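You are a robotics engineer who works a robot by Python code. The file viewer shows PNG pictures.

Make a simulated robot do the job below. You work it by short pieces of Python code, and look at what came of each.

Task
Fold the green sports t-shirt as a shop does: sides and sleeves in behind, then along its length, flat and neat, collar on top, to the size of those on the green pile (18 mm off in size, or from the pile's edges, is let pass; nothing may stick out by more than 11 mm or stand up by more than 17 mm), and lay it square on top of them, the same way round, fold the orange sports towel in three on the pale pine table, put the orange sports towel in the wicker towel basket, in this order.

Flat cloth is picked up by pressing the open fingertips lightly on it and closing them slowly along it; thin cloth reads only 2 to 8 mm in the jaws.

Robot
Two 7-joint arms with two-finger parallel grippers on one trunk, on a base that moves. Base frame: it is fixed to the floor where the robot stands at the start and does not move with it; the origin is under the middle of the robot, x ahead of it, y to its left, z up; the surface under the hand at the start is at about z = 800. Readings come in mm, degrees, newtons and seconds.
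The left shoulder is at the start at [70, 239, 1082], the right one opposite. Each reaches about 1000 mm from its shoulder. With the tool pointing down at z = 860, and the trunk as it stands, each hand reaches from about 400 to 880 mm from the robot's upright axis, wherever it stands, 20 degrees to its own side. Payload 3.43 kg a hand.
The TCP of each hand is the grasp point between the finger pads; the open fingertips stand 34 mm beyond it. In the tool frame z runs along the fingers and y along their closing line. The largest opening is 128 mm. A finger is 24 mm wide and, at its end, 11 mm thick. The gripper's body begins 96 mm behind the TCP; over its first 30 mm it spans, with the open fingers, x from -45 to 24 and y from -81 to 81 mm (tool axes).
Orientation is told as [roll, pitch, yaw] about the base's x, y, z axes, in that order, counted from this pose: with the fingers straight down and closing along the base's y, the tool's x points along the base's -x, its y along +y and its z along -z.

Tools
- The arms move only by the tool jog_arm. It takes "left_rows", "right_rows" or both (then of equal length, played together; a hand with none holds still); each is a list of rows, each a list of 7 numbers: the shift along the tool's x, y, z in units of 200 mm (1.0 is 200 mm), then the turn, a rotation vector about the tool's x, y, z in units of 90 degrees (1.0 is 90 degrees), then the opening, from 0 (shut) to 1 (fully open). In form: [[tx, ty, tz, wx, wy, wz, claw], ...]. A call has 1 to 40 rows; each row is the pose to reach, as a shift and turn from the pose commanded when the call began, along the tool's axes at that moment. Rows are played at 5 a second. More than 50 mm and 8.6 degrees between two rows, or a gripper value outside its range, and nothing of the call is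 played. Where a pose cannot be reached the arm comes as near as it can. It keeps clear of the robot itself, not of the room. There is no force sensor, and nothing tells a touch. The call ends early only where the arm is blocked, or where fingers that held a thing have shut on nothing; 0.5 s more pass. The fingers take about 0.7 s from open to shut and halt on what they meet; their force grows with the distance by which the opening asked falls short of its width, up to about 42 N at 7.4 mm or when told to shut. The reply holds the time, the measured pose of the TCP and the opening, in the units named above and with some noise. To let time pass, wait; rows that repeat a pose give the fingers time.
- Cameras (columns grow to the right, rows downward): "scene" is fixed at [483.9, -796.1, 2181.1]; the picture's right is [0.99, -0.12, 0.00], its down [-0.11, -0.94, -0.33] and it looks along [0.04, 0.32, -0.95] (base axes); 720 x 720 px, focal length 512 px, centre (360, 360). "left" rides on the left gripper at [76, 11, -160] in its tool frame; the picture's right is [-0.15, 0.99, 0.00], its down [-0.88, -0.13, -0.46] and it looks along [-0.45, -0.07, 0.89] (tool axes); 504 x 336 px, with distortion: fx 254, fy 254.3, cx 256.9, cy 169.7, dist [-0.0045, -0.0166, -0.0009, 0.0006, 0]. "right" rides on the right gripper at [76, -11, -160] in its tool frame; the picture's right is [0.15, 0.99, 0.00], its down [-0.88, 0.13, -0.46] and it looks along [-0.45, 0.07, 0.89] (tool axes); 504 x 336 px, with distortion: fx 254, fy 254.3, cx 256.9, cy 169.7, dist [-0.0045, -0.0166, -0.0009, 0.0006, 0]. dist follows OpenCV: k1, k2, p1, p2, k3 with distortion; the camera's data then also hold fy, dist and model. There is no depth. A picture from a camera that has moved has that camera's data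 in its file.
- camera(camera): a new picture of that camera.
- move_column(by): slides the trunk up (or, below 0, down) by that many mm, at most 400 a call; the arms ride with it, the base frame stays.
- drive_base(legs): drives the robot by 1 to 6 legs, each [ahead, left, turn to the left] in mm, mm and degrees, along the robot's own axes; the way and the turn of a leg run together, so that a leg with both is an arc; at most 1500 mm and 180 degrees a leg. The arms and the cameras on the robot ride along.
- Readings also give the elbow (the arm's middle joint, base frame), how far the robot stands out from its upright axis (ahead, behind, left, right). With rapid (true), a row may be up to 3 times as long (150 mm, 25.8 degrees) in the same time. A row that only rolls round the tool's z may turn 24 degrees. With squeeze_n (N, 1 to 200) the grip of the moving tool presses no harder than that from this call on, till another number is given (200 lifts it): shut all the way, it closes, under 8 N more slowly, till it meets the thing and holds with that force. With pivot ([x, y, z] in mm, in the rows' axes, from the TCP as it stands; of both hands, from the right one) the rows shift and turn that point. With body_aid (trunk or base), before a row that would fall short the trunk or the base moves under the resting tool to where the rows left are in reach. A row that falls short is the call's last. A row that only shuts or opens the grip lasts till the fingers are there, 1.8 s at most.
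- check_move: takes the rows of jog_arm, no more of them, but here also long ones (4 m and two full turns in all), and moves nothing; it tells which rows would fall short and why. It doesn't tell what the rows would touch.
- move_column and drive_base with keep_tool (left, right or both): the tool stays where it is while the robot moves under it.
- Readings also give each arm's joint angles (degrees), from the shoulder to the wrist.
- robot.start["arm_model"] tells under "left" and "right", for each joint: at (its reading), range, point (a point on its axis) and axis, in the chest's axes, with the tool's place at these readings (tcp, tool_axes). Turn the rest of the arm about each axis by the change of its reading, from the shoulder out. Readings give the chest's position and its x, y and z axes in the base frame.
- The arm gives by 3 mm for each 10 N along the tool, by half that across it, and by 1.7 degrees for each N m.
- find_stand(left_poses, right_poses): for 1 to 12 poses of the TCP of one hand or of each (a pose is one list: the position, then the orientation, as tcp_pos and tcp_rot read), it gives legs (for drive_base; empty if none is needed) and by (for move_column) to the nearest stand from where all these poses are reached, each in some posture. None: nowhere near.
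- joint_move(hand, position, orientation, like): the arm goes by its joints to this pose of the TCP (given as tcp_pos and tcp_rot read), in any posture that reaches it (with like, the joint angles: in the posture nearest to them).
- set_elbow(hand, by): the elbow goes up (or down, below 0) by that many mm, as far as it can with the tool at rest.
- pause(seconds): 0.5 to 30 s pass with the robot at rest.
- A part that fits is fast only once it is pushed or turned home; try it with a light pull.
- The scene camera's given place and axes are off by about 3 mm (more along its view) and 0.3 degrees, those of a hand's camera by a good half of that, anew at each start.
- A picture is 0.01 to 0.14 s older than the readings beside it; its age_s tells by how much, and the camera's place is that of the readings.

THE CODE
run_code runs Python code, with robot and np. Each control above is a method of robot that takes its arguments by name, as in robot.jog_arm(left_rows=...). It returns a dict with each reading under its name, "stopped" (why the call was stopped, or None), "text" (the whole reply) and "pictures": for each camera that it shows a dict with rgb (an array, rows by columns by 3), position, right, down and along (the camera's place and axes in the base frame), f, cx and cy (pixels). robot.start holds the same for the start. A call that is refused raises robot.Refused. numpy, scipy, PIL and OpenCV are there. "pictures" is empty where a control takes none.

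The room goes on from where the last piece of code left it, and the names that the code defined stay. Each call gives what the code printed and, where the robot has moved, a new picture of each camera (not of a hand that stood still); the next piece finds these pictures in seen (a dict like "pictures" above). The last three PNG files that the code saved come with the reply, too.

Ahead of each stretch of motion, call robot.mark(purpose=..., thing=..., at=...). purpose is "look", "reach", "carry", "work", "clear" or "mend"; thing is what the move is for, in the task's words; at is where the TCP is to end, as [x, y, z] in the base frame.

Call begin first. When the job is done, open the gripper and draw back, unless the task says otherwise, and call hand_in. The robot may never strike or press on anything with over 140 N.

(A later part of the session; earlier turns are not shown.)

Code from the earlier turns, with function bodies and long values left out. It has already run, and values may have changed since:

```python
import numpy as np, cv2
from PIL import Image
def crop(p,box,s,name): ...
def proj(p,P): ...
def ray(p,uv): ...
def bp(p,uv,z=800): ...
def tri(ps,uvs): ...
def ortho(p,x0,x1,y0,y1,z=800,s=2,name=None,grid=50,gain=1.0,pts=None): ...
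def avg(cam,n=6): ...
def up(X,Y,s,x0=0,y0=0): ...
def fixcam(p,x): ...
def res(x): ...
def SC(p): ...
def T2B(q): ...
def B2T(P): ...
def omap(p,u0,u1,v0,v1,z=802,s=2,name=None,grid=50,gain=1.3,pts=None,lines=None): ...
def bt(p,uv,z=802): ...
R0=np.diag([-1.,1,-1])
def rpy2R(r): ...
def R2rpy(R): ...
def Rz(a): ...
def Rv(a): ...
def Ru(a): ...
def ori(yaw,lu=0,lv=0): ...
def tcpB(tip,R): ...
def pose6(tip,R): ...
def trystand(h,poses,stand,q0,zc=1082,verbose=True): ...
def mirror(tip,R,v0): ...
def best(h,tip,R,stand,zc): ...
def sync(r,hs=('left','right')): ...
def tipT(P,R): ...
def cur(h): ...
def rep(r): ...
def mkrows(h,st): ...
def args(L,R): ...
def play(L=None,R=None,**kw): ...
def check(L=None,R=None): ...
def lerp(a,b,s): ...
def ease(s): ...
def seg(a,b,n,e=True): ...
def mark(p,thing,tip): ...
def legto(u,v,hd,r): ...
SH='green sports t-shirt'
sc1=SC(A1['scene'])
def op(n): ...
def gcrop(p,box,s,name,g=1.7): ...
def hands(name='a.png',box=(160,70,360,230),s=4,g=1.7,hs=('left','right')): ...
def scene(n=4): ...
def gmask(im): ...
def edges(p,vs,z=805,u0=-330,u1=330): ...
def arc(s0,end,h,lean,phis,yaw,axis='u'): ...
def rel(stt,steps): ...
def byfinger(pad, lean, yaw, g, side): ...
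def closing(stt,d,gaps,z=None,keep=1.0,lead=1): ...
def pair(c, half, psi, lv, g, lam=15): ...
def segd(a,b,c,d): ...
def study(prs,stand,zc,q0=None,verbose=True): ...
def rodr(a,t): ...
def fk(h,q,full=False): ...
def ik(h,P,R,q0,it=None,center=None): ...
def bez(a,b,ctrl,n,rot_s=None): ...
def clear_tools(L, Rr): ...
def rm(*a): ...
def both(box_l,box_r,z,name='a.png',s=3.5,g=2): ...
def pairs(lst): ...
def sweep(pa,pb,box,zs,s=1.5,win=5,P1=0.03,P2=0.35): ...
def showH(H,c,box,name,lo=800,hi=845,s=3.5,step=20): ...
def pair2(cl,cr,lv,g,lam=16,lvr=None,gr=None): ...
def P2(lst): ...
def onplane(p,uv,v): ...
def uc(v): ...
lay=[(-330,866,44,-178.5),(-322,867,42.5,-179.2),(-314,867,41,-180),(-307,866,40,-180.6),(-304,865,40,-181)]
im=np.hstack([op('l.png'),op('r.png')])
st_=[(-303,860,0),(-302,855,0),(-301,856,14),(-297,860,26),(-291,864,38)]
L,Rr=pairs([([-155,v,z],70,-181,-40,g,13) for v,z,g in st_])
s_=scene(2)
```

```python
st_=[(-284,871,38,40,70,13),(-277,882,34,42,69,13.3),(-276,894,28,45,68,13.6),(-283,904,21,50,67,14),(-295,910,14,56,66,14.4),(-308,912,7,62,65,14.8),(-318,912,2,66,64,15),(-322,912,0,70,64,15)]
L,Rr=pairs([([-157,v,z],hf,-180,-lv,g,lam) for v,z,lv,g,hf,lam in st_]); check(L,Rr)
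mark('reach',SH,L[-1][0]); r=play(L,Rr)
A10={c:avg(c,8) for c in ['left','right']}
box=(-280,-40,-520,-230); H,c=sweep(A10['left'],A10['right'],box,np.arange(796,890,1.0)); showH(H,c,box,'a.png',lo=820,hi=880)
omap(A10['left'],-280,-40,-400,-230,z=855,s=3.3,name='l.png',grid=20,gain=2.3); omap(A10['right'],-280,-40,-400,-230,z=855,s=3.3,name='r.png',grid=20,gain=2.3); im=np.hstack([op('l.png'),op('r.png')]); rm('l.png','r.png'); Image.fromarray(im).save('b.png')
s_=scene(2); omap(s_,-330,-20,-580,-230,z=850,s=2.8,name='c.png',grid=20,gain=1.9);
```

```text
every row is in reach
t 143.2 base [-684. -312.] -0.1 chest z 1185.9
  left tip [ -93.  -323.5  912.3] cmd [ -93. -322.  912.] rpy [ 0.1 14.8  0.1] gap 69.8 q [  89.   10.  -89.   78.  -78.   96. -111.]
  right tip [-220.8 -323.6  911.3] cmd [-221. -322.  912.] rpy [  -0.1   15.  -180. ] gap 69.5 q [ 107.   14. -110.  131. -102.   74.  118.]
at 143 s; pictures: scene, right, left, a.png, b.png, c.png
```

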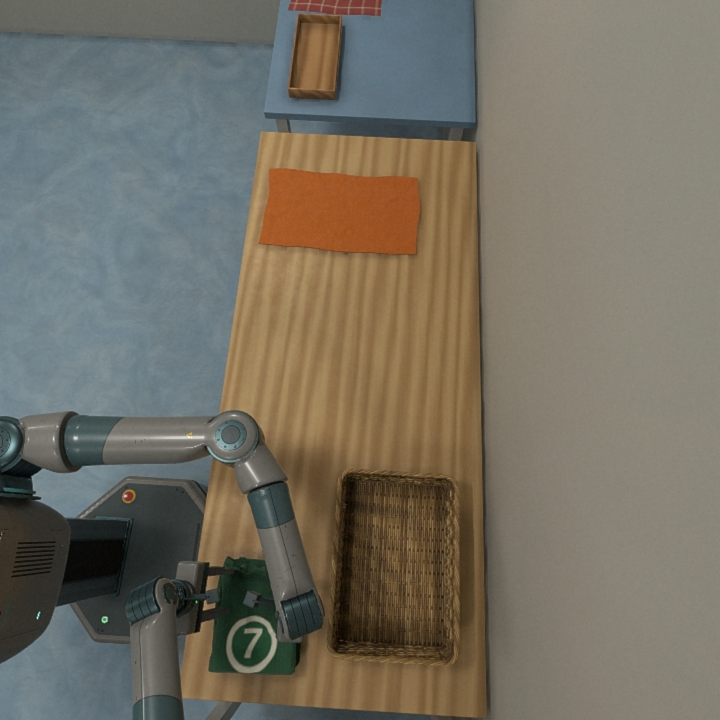

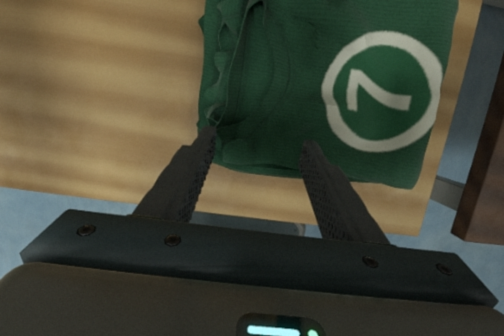

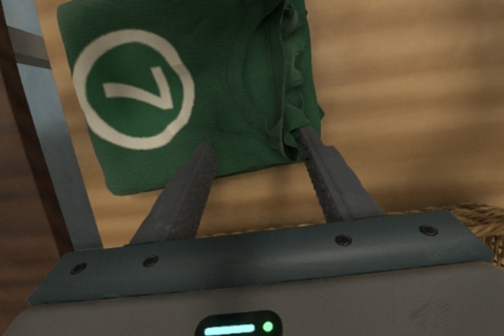

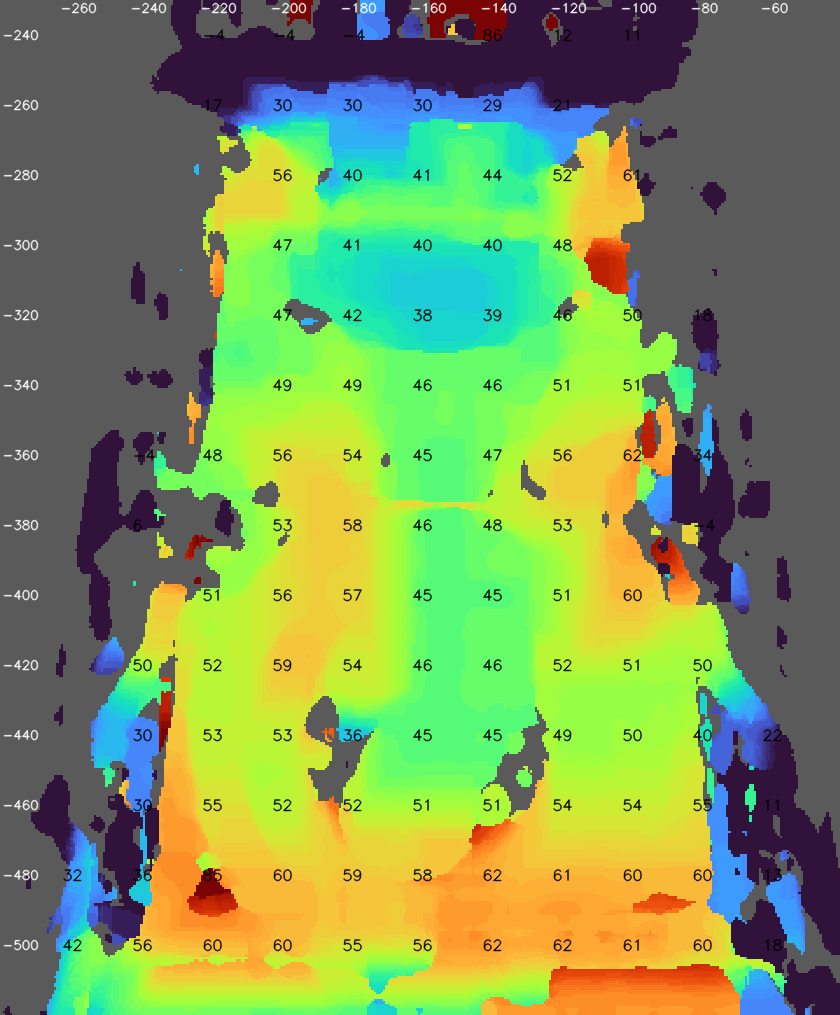

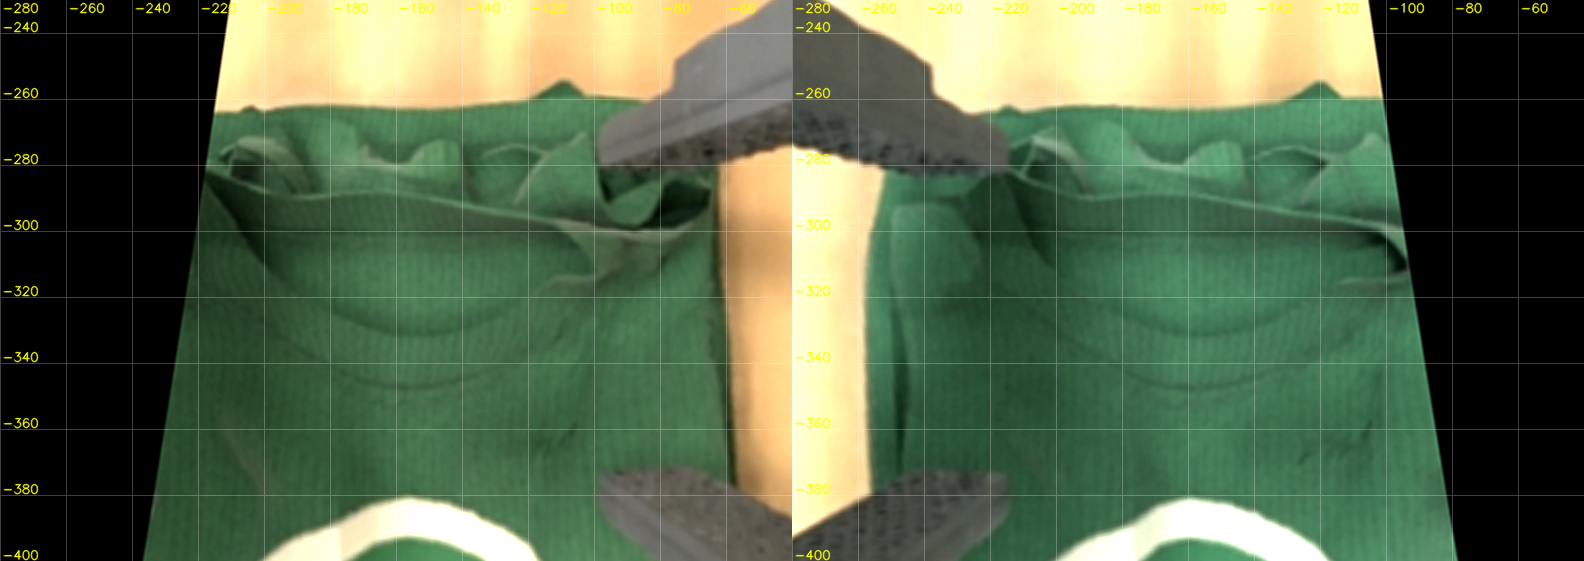

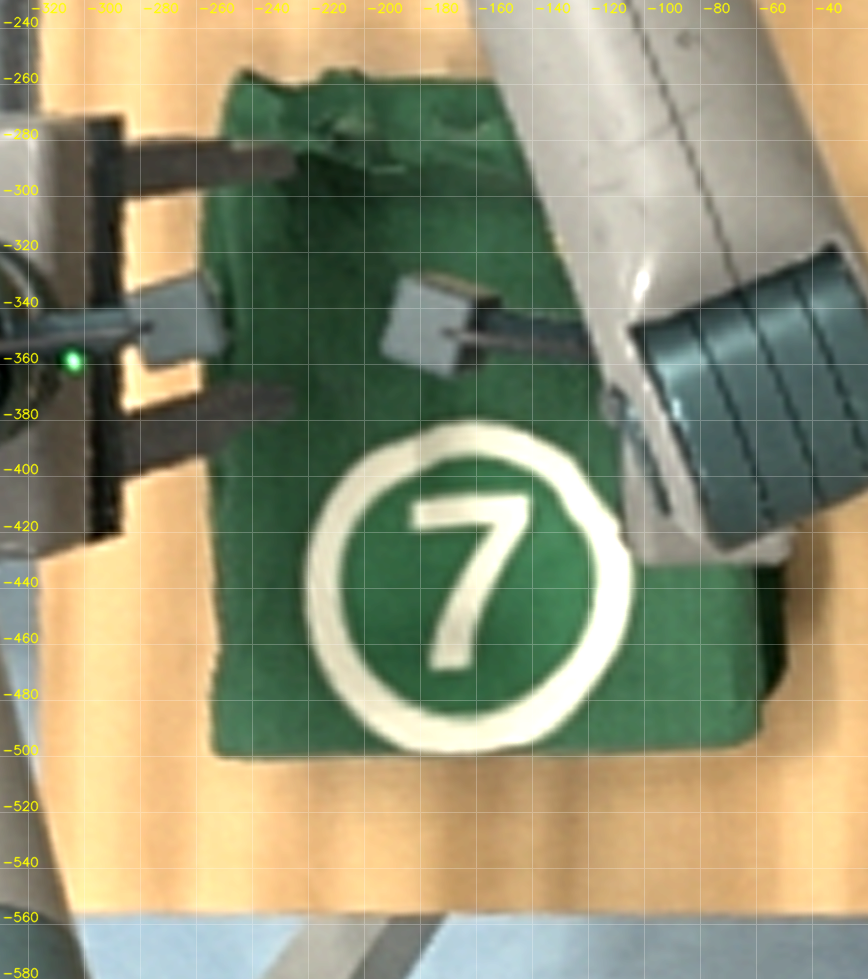

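```python
gcrop(A10['left'],(225,0,345,190),7,'a.png',2.8); gcrop(A10['right'],(180,0,300,190),7,'b.png',2.8)
omap(A10['left'],-140,-50,-350,-240,z=858,s=8,name='l.png',grid=10,gain=2.8); omap(A10['right'],-270,-180,-350,-240,z=858,s=8,name='r.png',grid=10,gain=2.8); im=np.hstack([op('r.png'),op('l.png')]); rm('l.png','r.png'); Image.fromarray(im).save('c.png')
```

```text
at 143 s; pictures: a.png, b.png, c.png
```

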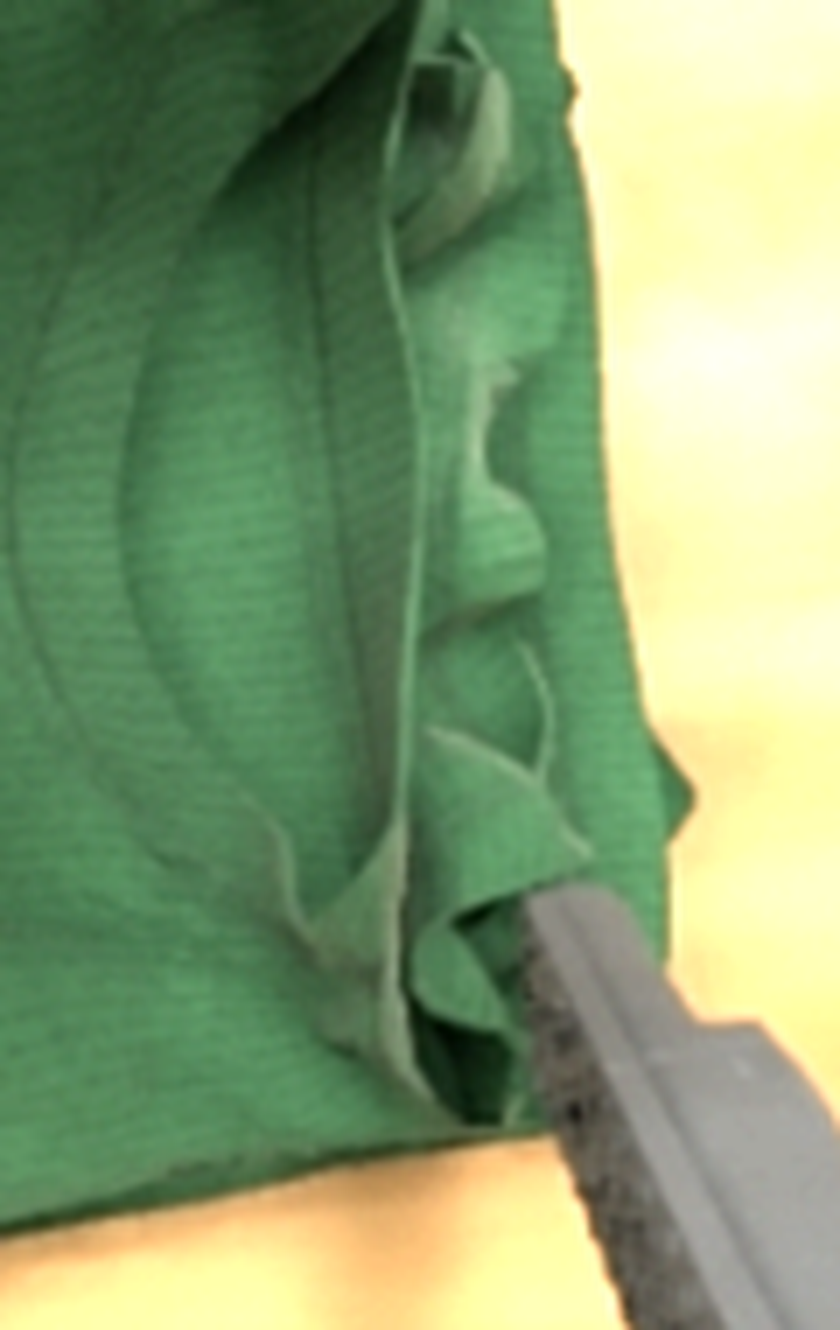

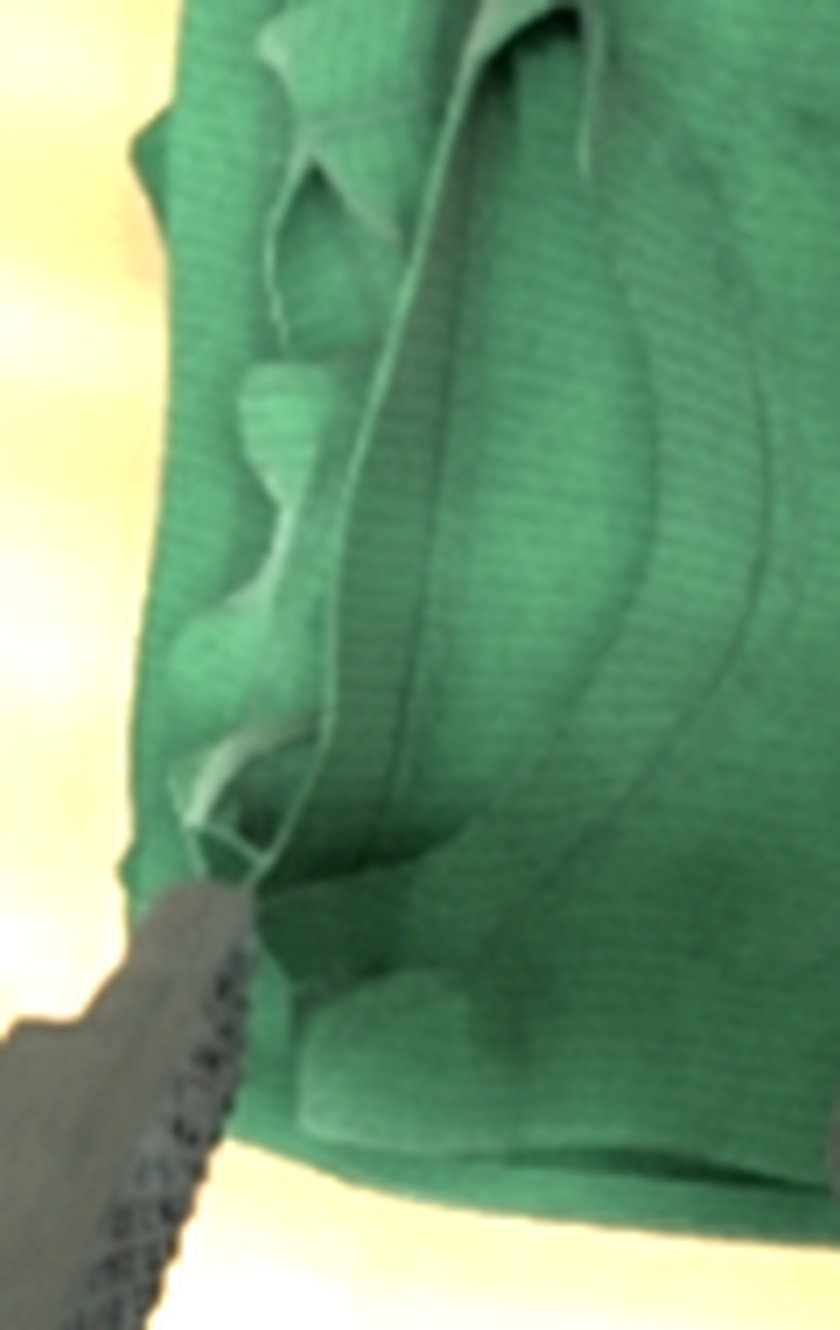

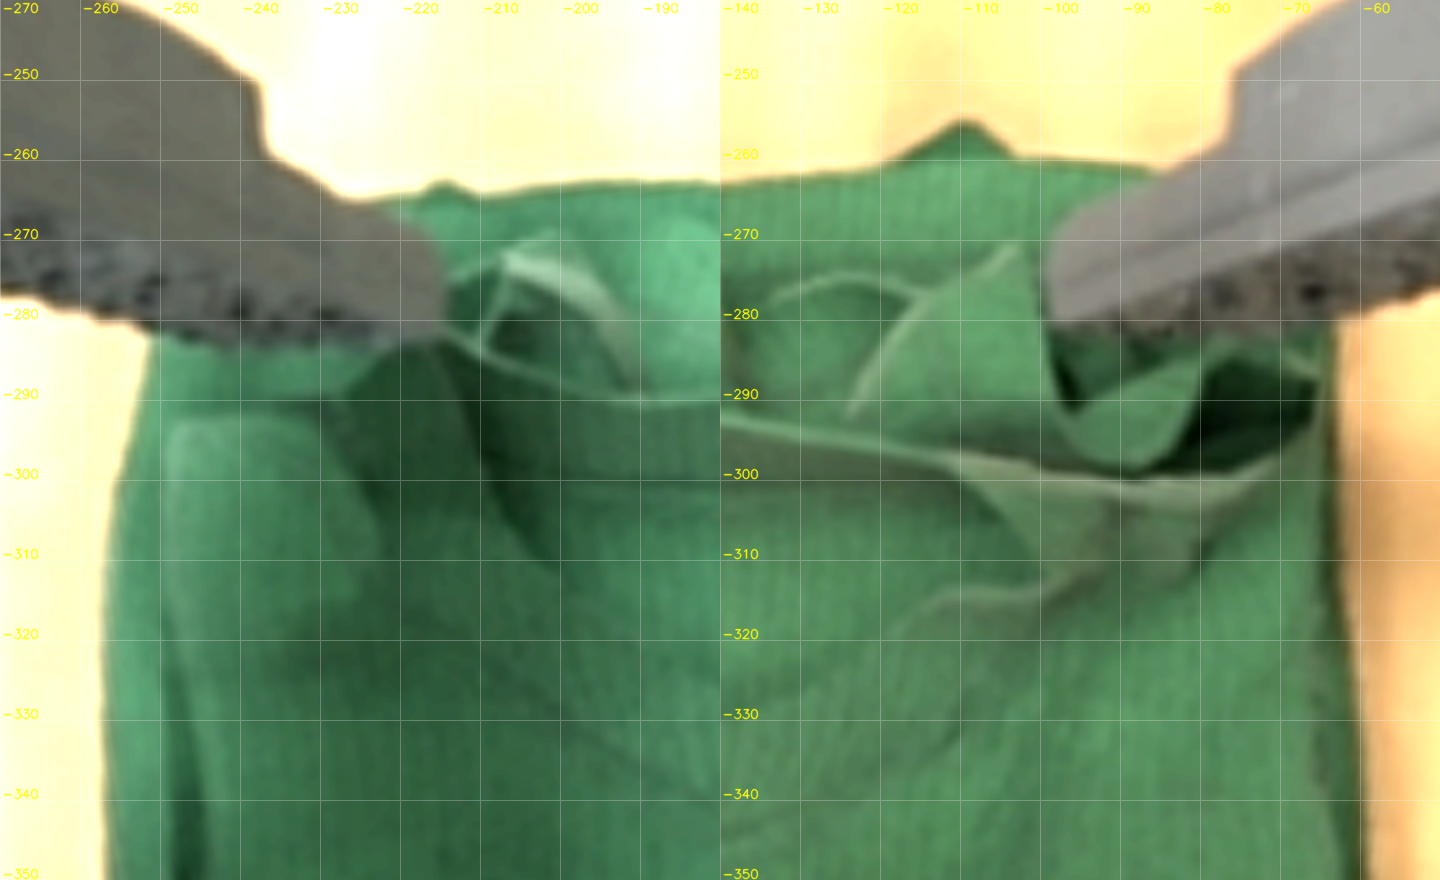

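```python
def hand(h,c,lv,g,lam=14):
    # at the pile: left hand far (yaw 0), right hand near (yaw 180); lv: lean toward +v
    return (np.array(c,float),Ru(lv)@(Rv(lam)@Rz(0) if h=='left' else Rv(-lam)@Rz(180))@R0,g)
def bylead(h,pad,lv,g,lam=14,gp=None):
    gp=g if gp is None else gp
    return hand(h,np.array(pad,float)-gp/2*(Ru(lv)@[0,1,0]),lv,g,lam)
la=bylead('left',[-90,-288,888],10,28); lb=bylead('left',[-90,-293,860],10,28)
ra=bylead('right',[-226,-266,882],25,30); rb=bylead('right',[-226,-280,853],25,30)
L=seg(cur('left'),la,5)+seg(la,lb,4); Rr=seg(cur('right'),ra,5)+seg(ra,rb,4)
print(clear_tools(L,Rr)); check(L,Rr)
mark('mend',SH,lb[0]); r=play(L,Rr)
hands('c.png',box=(170,0,350,200),s=4.5,g=2.7)
```

```text
[35. 39. 47. 56. 64. 63. 61. 60. 58.]
every row is in reach
t 146.2 base [-684. -312.] -0.1 chest z 1185.6
  left tip [ -89.9 -307.2  862.7] cmd [ -90.  -306.8  862.4] rpy [-10.1  13.8  -2.5] gap 27.9 q [  82.   18.  -87.   83.  -81.   87. -116.]
  right tip [-225.7 -294.7  858.9] cmd [-226.  -293.6  859.3] rpy [  25.5   12.7 -174.2] gap 29.5 q [ 104.   -8. -117.  112.  -89.   87.  113.]
at 146 s; pictures: scene, right, left, c.png
```

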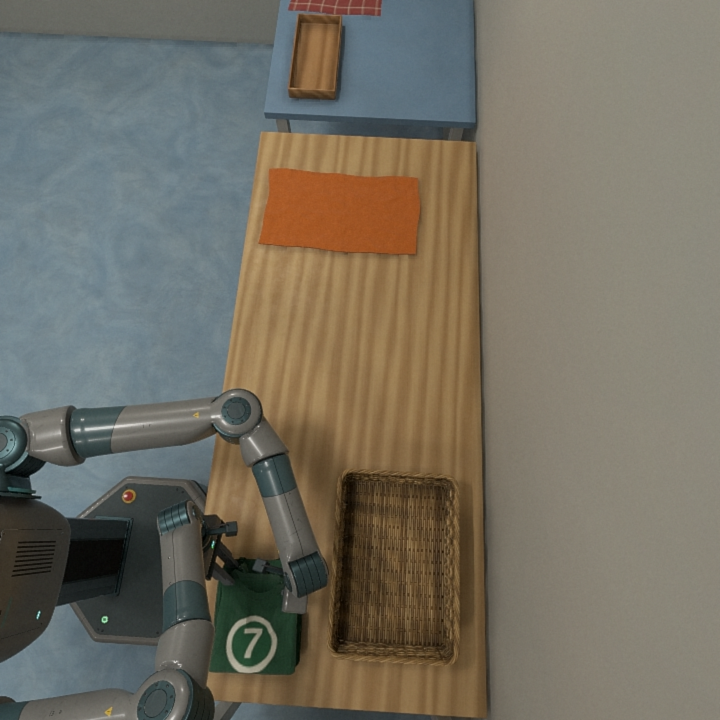

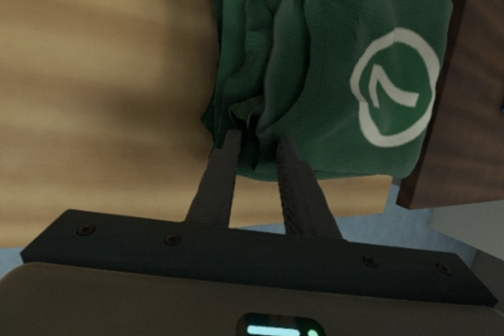

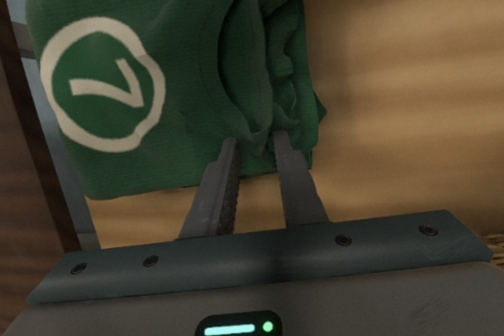

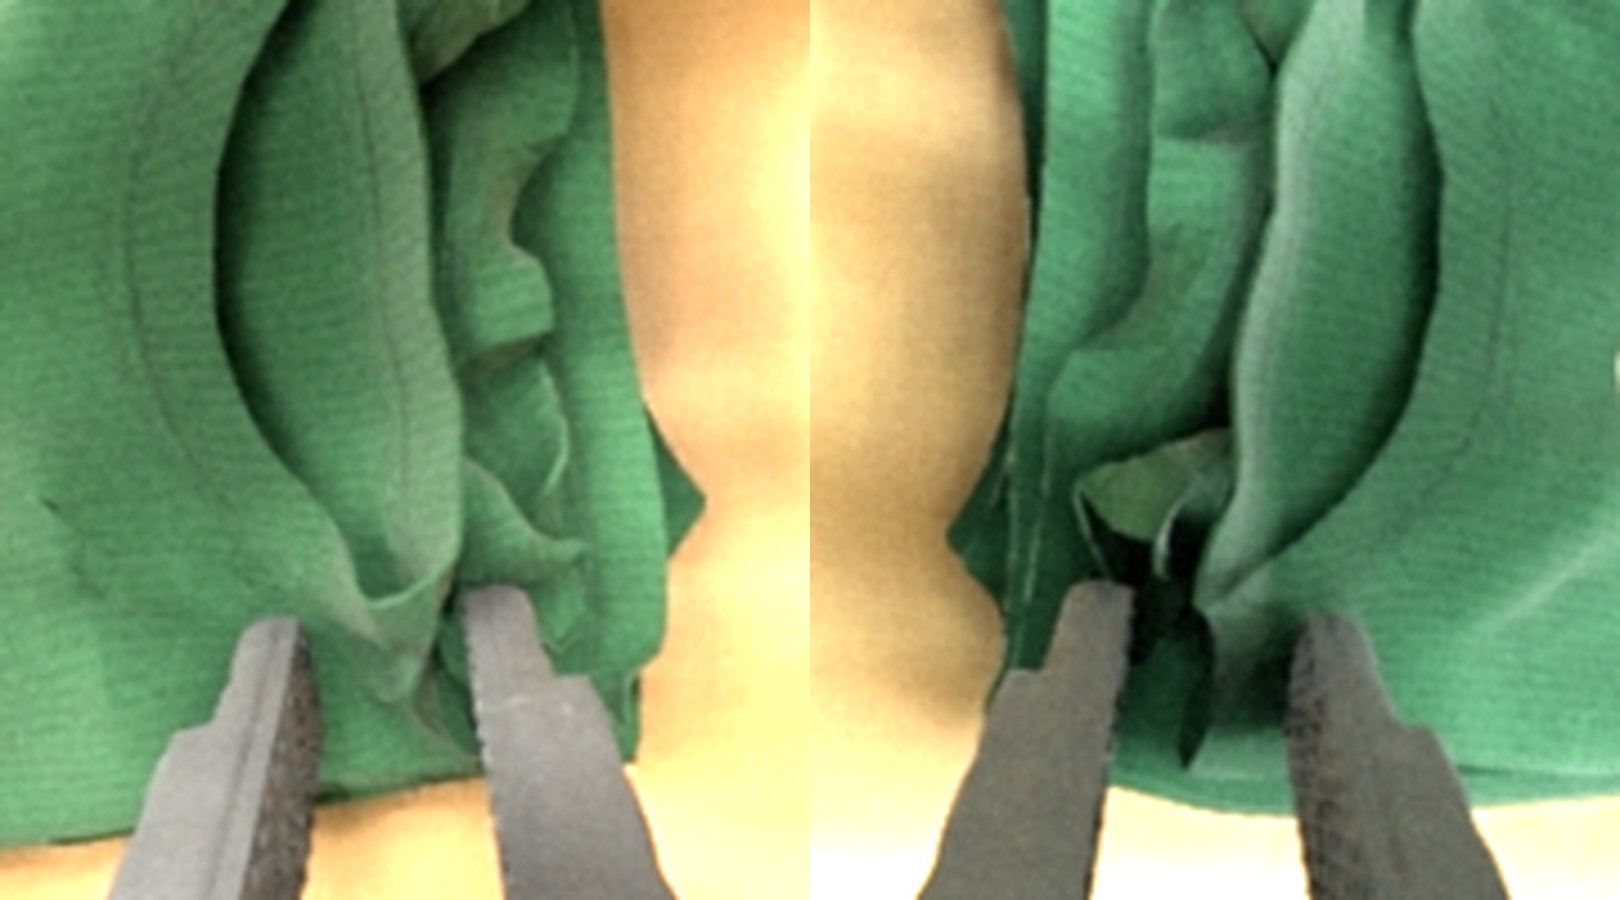

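```python
L=[hand('left',[-90,v,z],10,g) for v,z,g in [(-304,861.5,28),(-301,860.5,21),(-299,860,14),(-298,859.5,0),(-298,859.5,0)]]
Rr=[hand('right',[u,v,z],25,g) for u,v,z,g in [(-228,-293,857,30),(-228,-292,855.5,22),(-228,-292,854.5,14),(-228,-292,854,0),(-228,-292,854,0)]]
L+=[hand('left',[-90,v,z],lv,0) for v,z,lv in [(-297,867,14),(-293,876,18),(-287,882,22),(-280,884,26)]]
Rr+=[hand('right',[-228,v,z],lv,0) for v,z,lv in [(-291,862,26),(-288,872,27),(-283,880,28),(-277,884,29)]]
r=play(L,Rr)
hands('c.png',box=(150,0,370,200),s=3.7,g=2.6)
s_=scene(2); omap(s_,-330,-20,-580,-220,z=850,s=2.8,name='b.png',grid=20,gain=1.9);
```

```text
t 148.8 base [-683.9 -312.1] -0.1 chest z 1185.3
  left tip [ -90.1 -280.8  884.3] cmd [ -90. -280.  884.] rpy [-26.7  12.6  -6.2] gap 2.9 q [  78.   28.  -80.   89.  -75.   79. -126.]
  right tip [-227.7 -278.5  883.3] cmd [-228. -277.  884.] rpy [  29.8   12.2 -173.3] gap 4.4 q [ 106.  -12. -115.  107.  -84.   91.  111.]
at 151 s; pictures: scene, right, left, c.png, b.png
```

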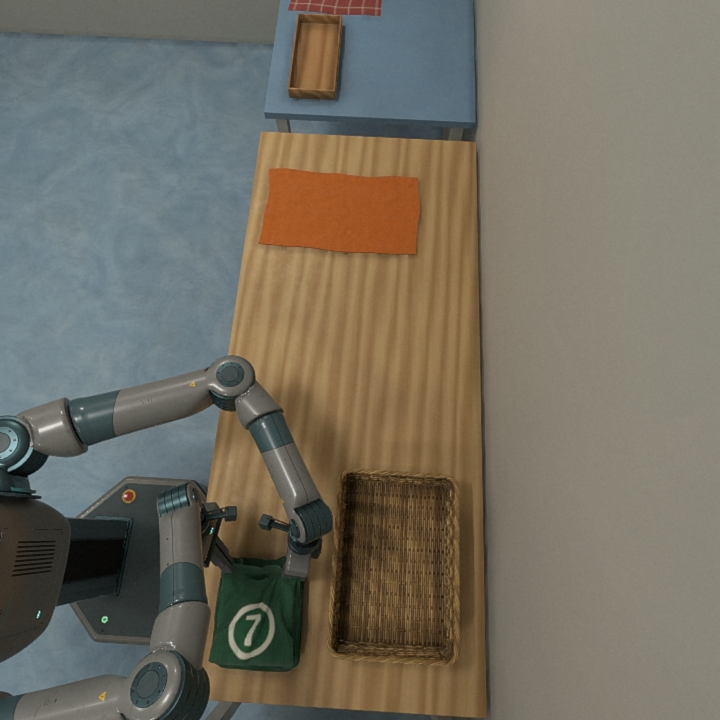

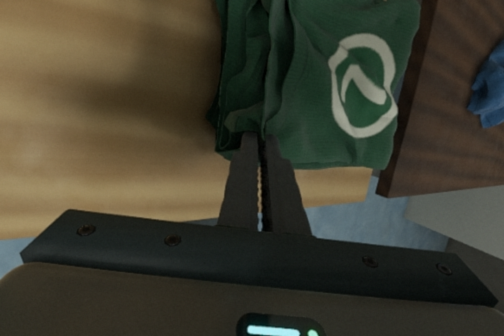

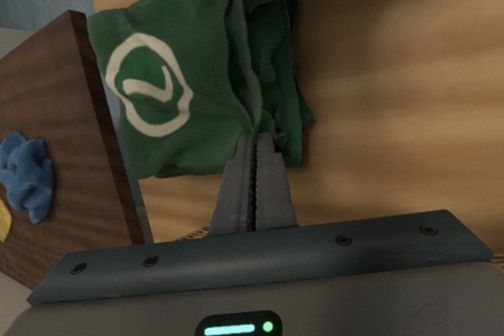

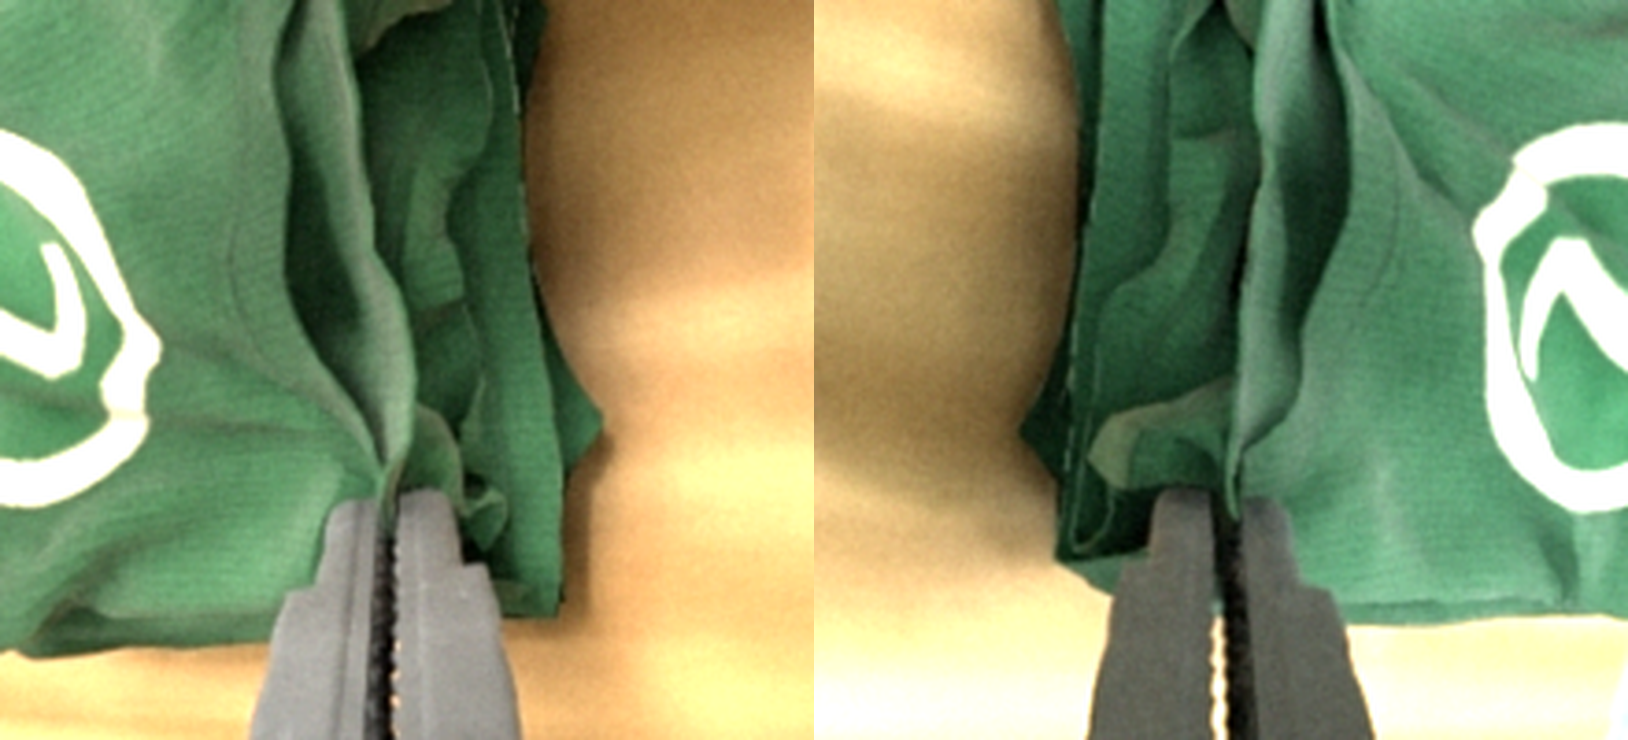

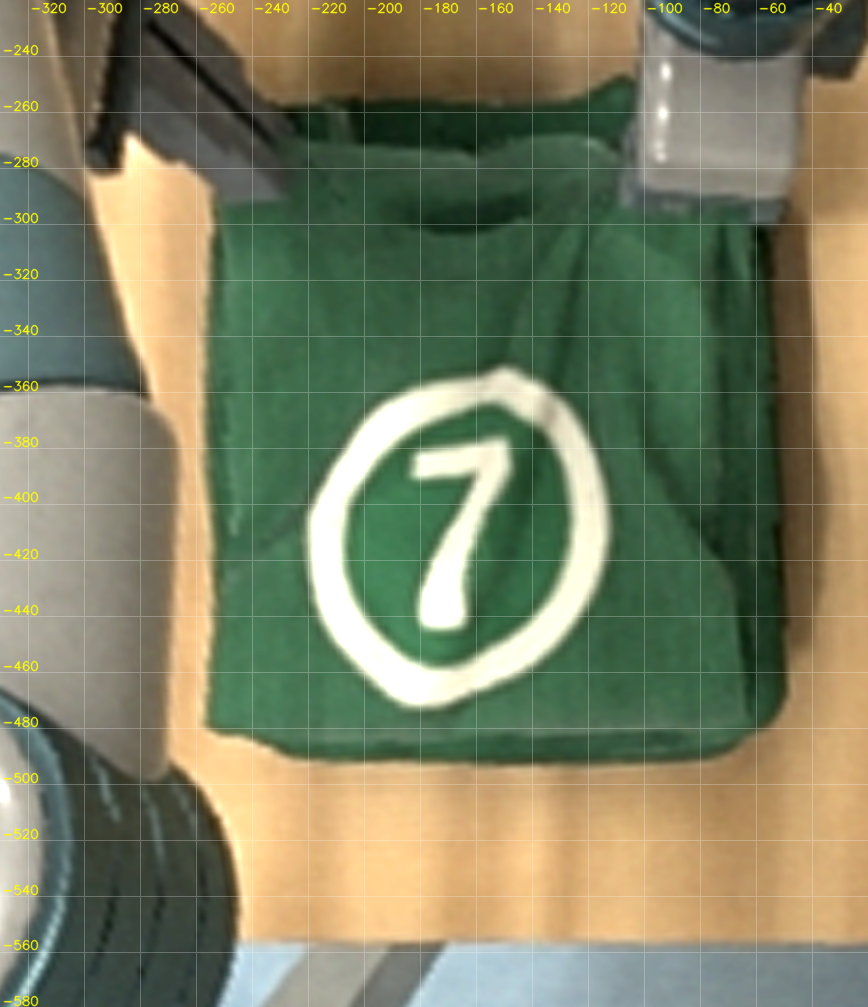

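```python
A11={c:avg(c,4) for c in ['left','right']}
box=(-280,-40,-520,-230); H,c=sweep(A11['left'],A11['right'],box,np.arange(810,905,1.0)); showH(H,c,box,'a.png',lo=820,hi=890)
gcrop(A11['left'],(70,0,330,200),3.1,'l.png',2.2); gcrop(A11['right'],(190,0,450,200),3.1,'r.png',2.2); im=np.hstack([op('l.png'),op('r.png')]); rm('l.png','r.png'); Image.fromarray(im).save('b.png')
```

```text
at 155 s; pictures: a.png, b.png
```

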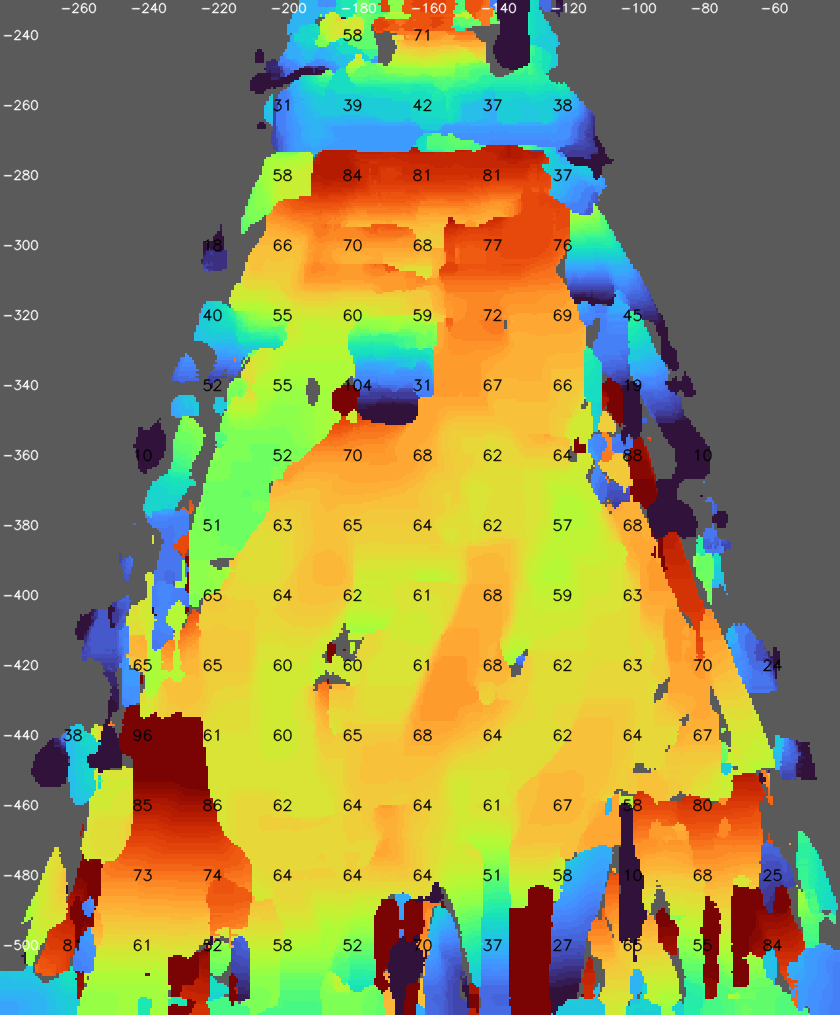

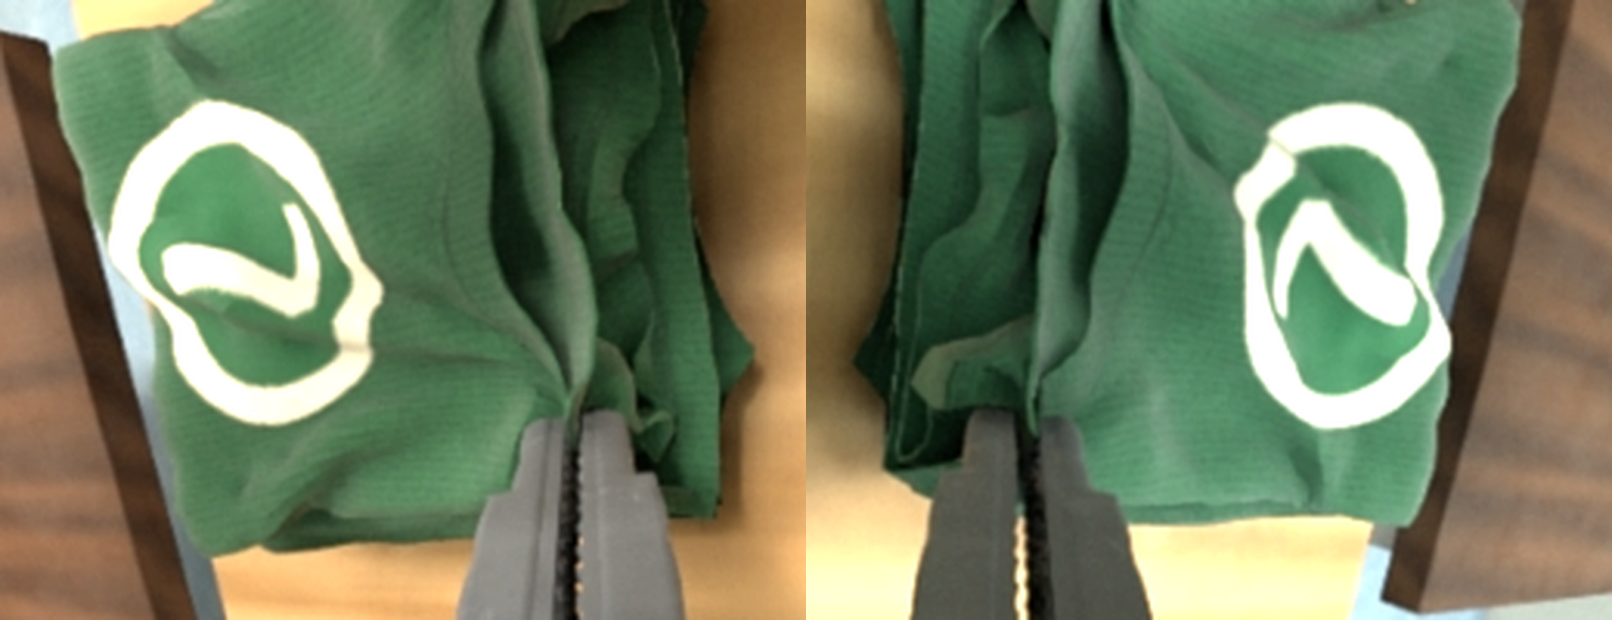

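```python
pth=[(-285,896,27),(-291,912,25),(-297,930,23),(-303,948,21),(-309,964,19),(-314,976,18),(-316,982,18)]
L=[hand('left',[-88,v-1,z],lv,0) for v,z,lv in pth]; Rr=[hand('right',[-228,v,z],lv,0) for v,z,lv in pth]
mark('mend',SH,L[-1][0]); r=play(L,Rr)
s_=scene(2); omap(s_,-330,-20,-580,-220,z=850,s=2.8,name='b.png',grid=20,gain=1.9);
hands('c.png',box=(110,0,410,200),s=2.7,g=2.4)
```

```text
t 157.1 base [-684. -312.] -0.1 chest z 1185.3
  left tip [ -88.  -317.8  982. ] cmd [ -88. -317.  982.] rpy [-18.8  13.5  -4.3] gap 2.9 q [  88.   20.  -80.   85.  -72.   89. -116.]
  right tip [-227.3 -317.4  981. ] cmd [-228. -316.  982.] rpy [  18.5   13.  -175.6] gap 4.3 q [ 115.    3. -106.  120.  -81.   88.  109.]
at 157 s; pictures: scene, right, left, b.png, c.png
```

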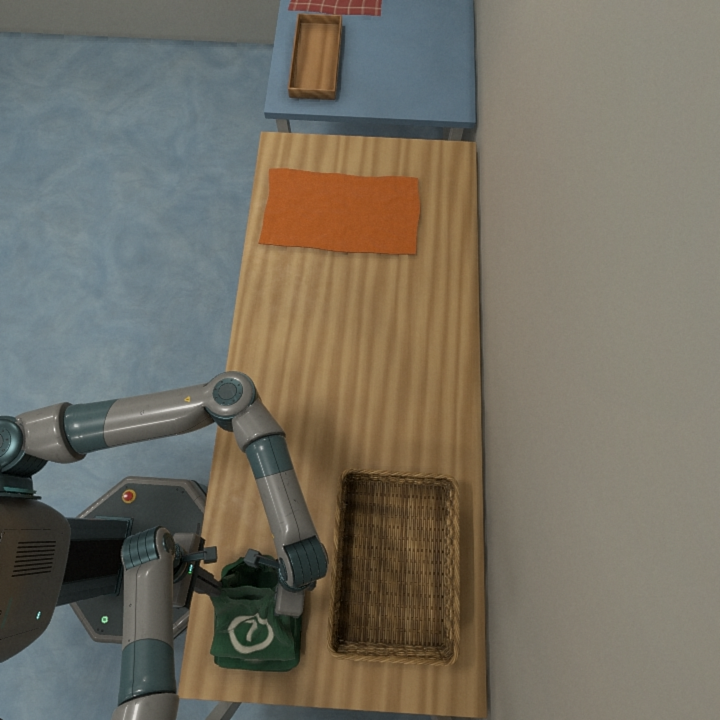

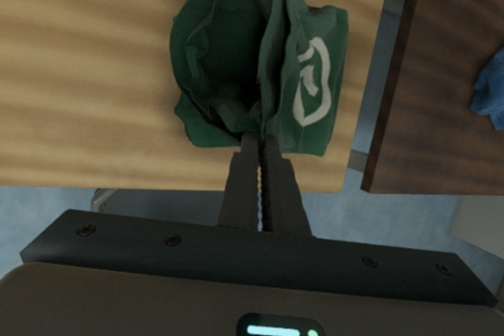

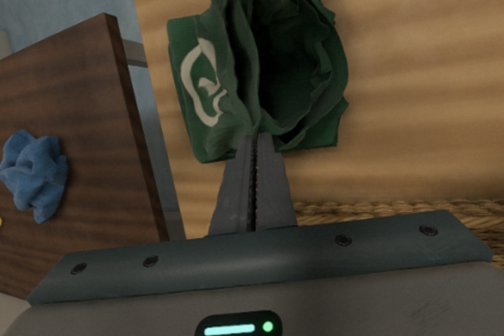

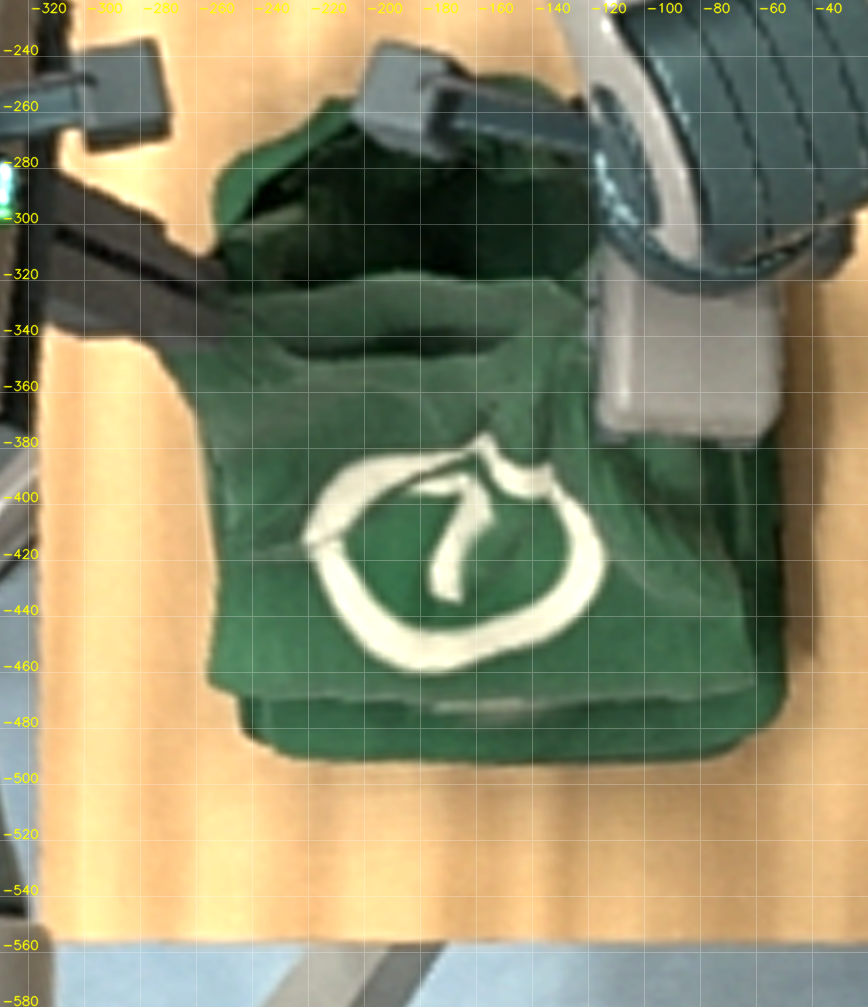

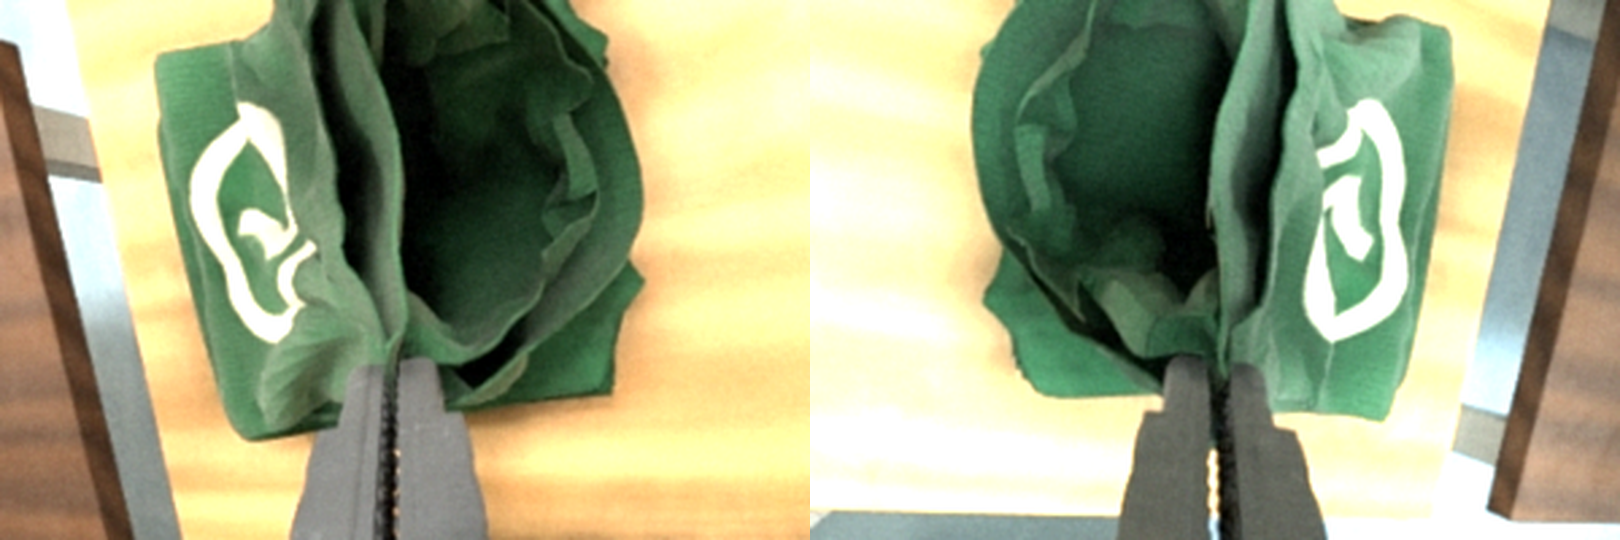

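```python
import inspect
print(cur('left'), cur('right'))
```

```text
(array([ -88., -317.,  982.]), array([[-1. ,  0. , -0.2],
       [ 0.1,  1. , -0.3],
       [ 0.2, -0.3, -0.9]]), 0) (array([-228., -316.,  982.]), array([[ 1. , -0. ,  0.2],
       [ 0.1, -1. , -0.3],
       [ 0.2,  0.3, -0.9]]), 0)
at 157 s; pictures: none, as the robot has not moved
```

```python
p=scene(4)
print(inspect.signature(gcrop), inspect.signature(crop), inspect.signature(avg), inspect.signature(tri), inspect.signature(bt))
Image.fromarray(p['rgb'].astype(np.uint8)).save('s.png')
omap(p,-330,20,-580,-180,z=850,s=2.5,name='o.png',grid=50,gain=1.5)
A={c:avg(c,3) for c in ['left','right']}
im=np.hstack([cv2.resize(np.clip(A[c]['rgb']*1.5,0,255).astype(np.uint8),None,fx=2,fy=2,interpolation=cv2.INTER_CUBIC) for c in ['left','right']])
Image.fromarray(im).save('h.png')
```

```text
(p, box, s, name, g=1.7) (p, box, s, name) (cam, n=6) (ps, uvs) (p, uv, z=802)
at 157 s; pictures: s.png, o.png
```

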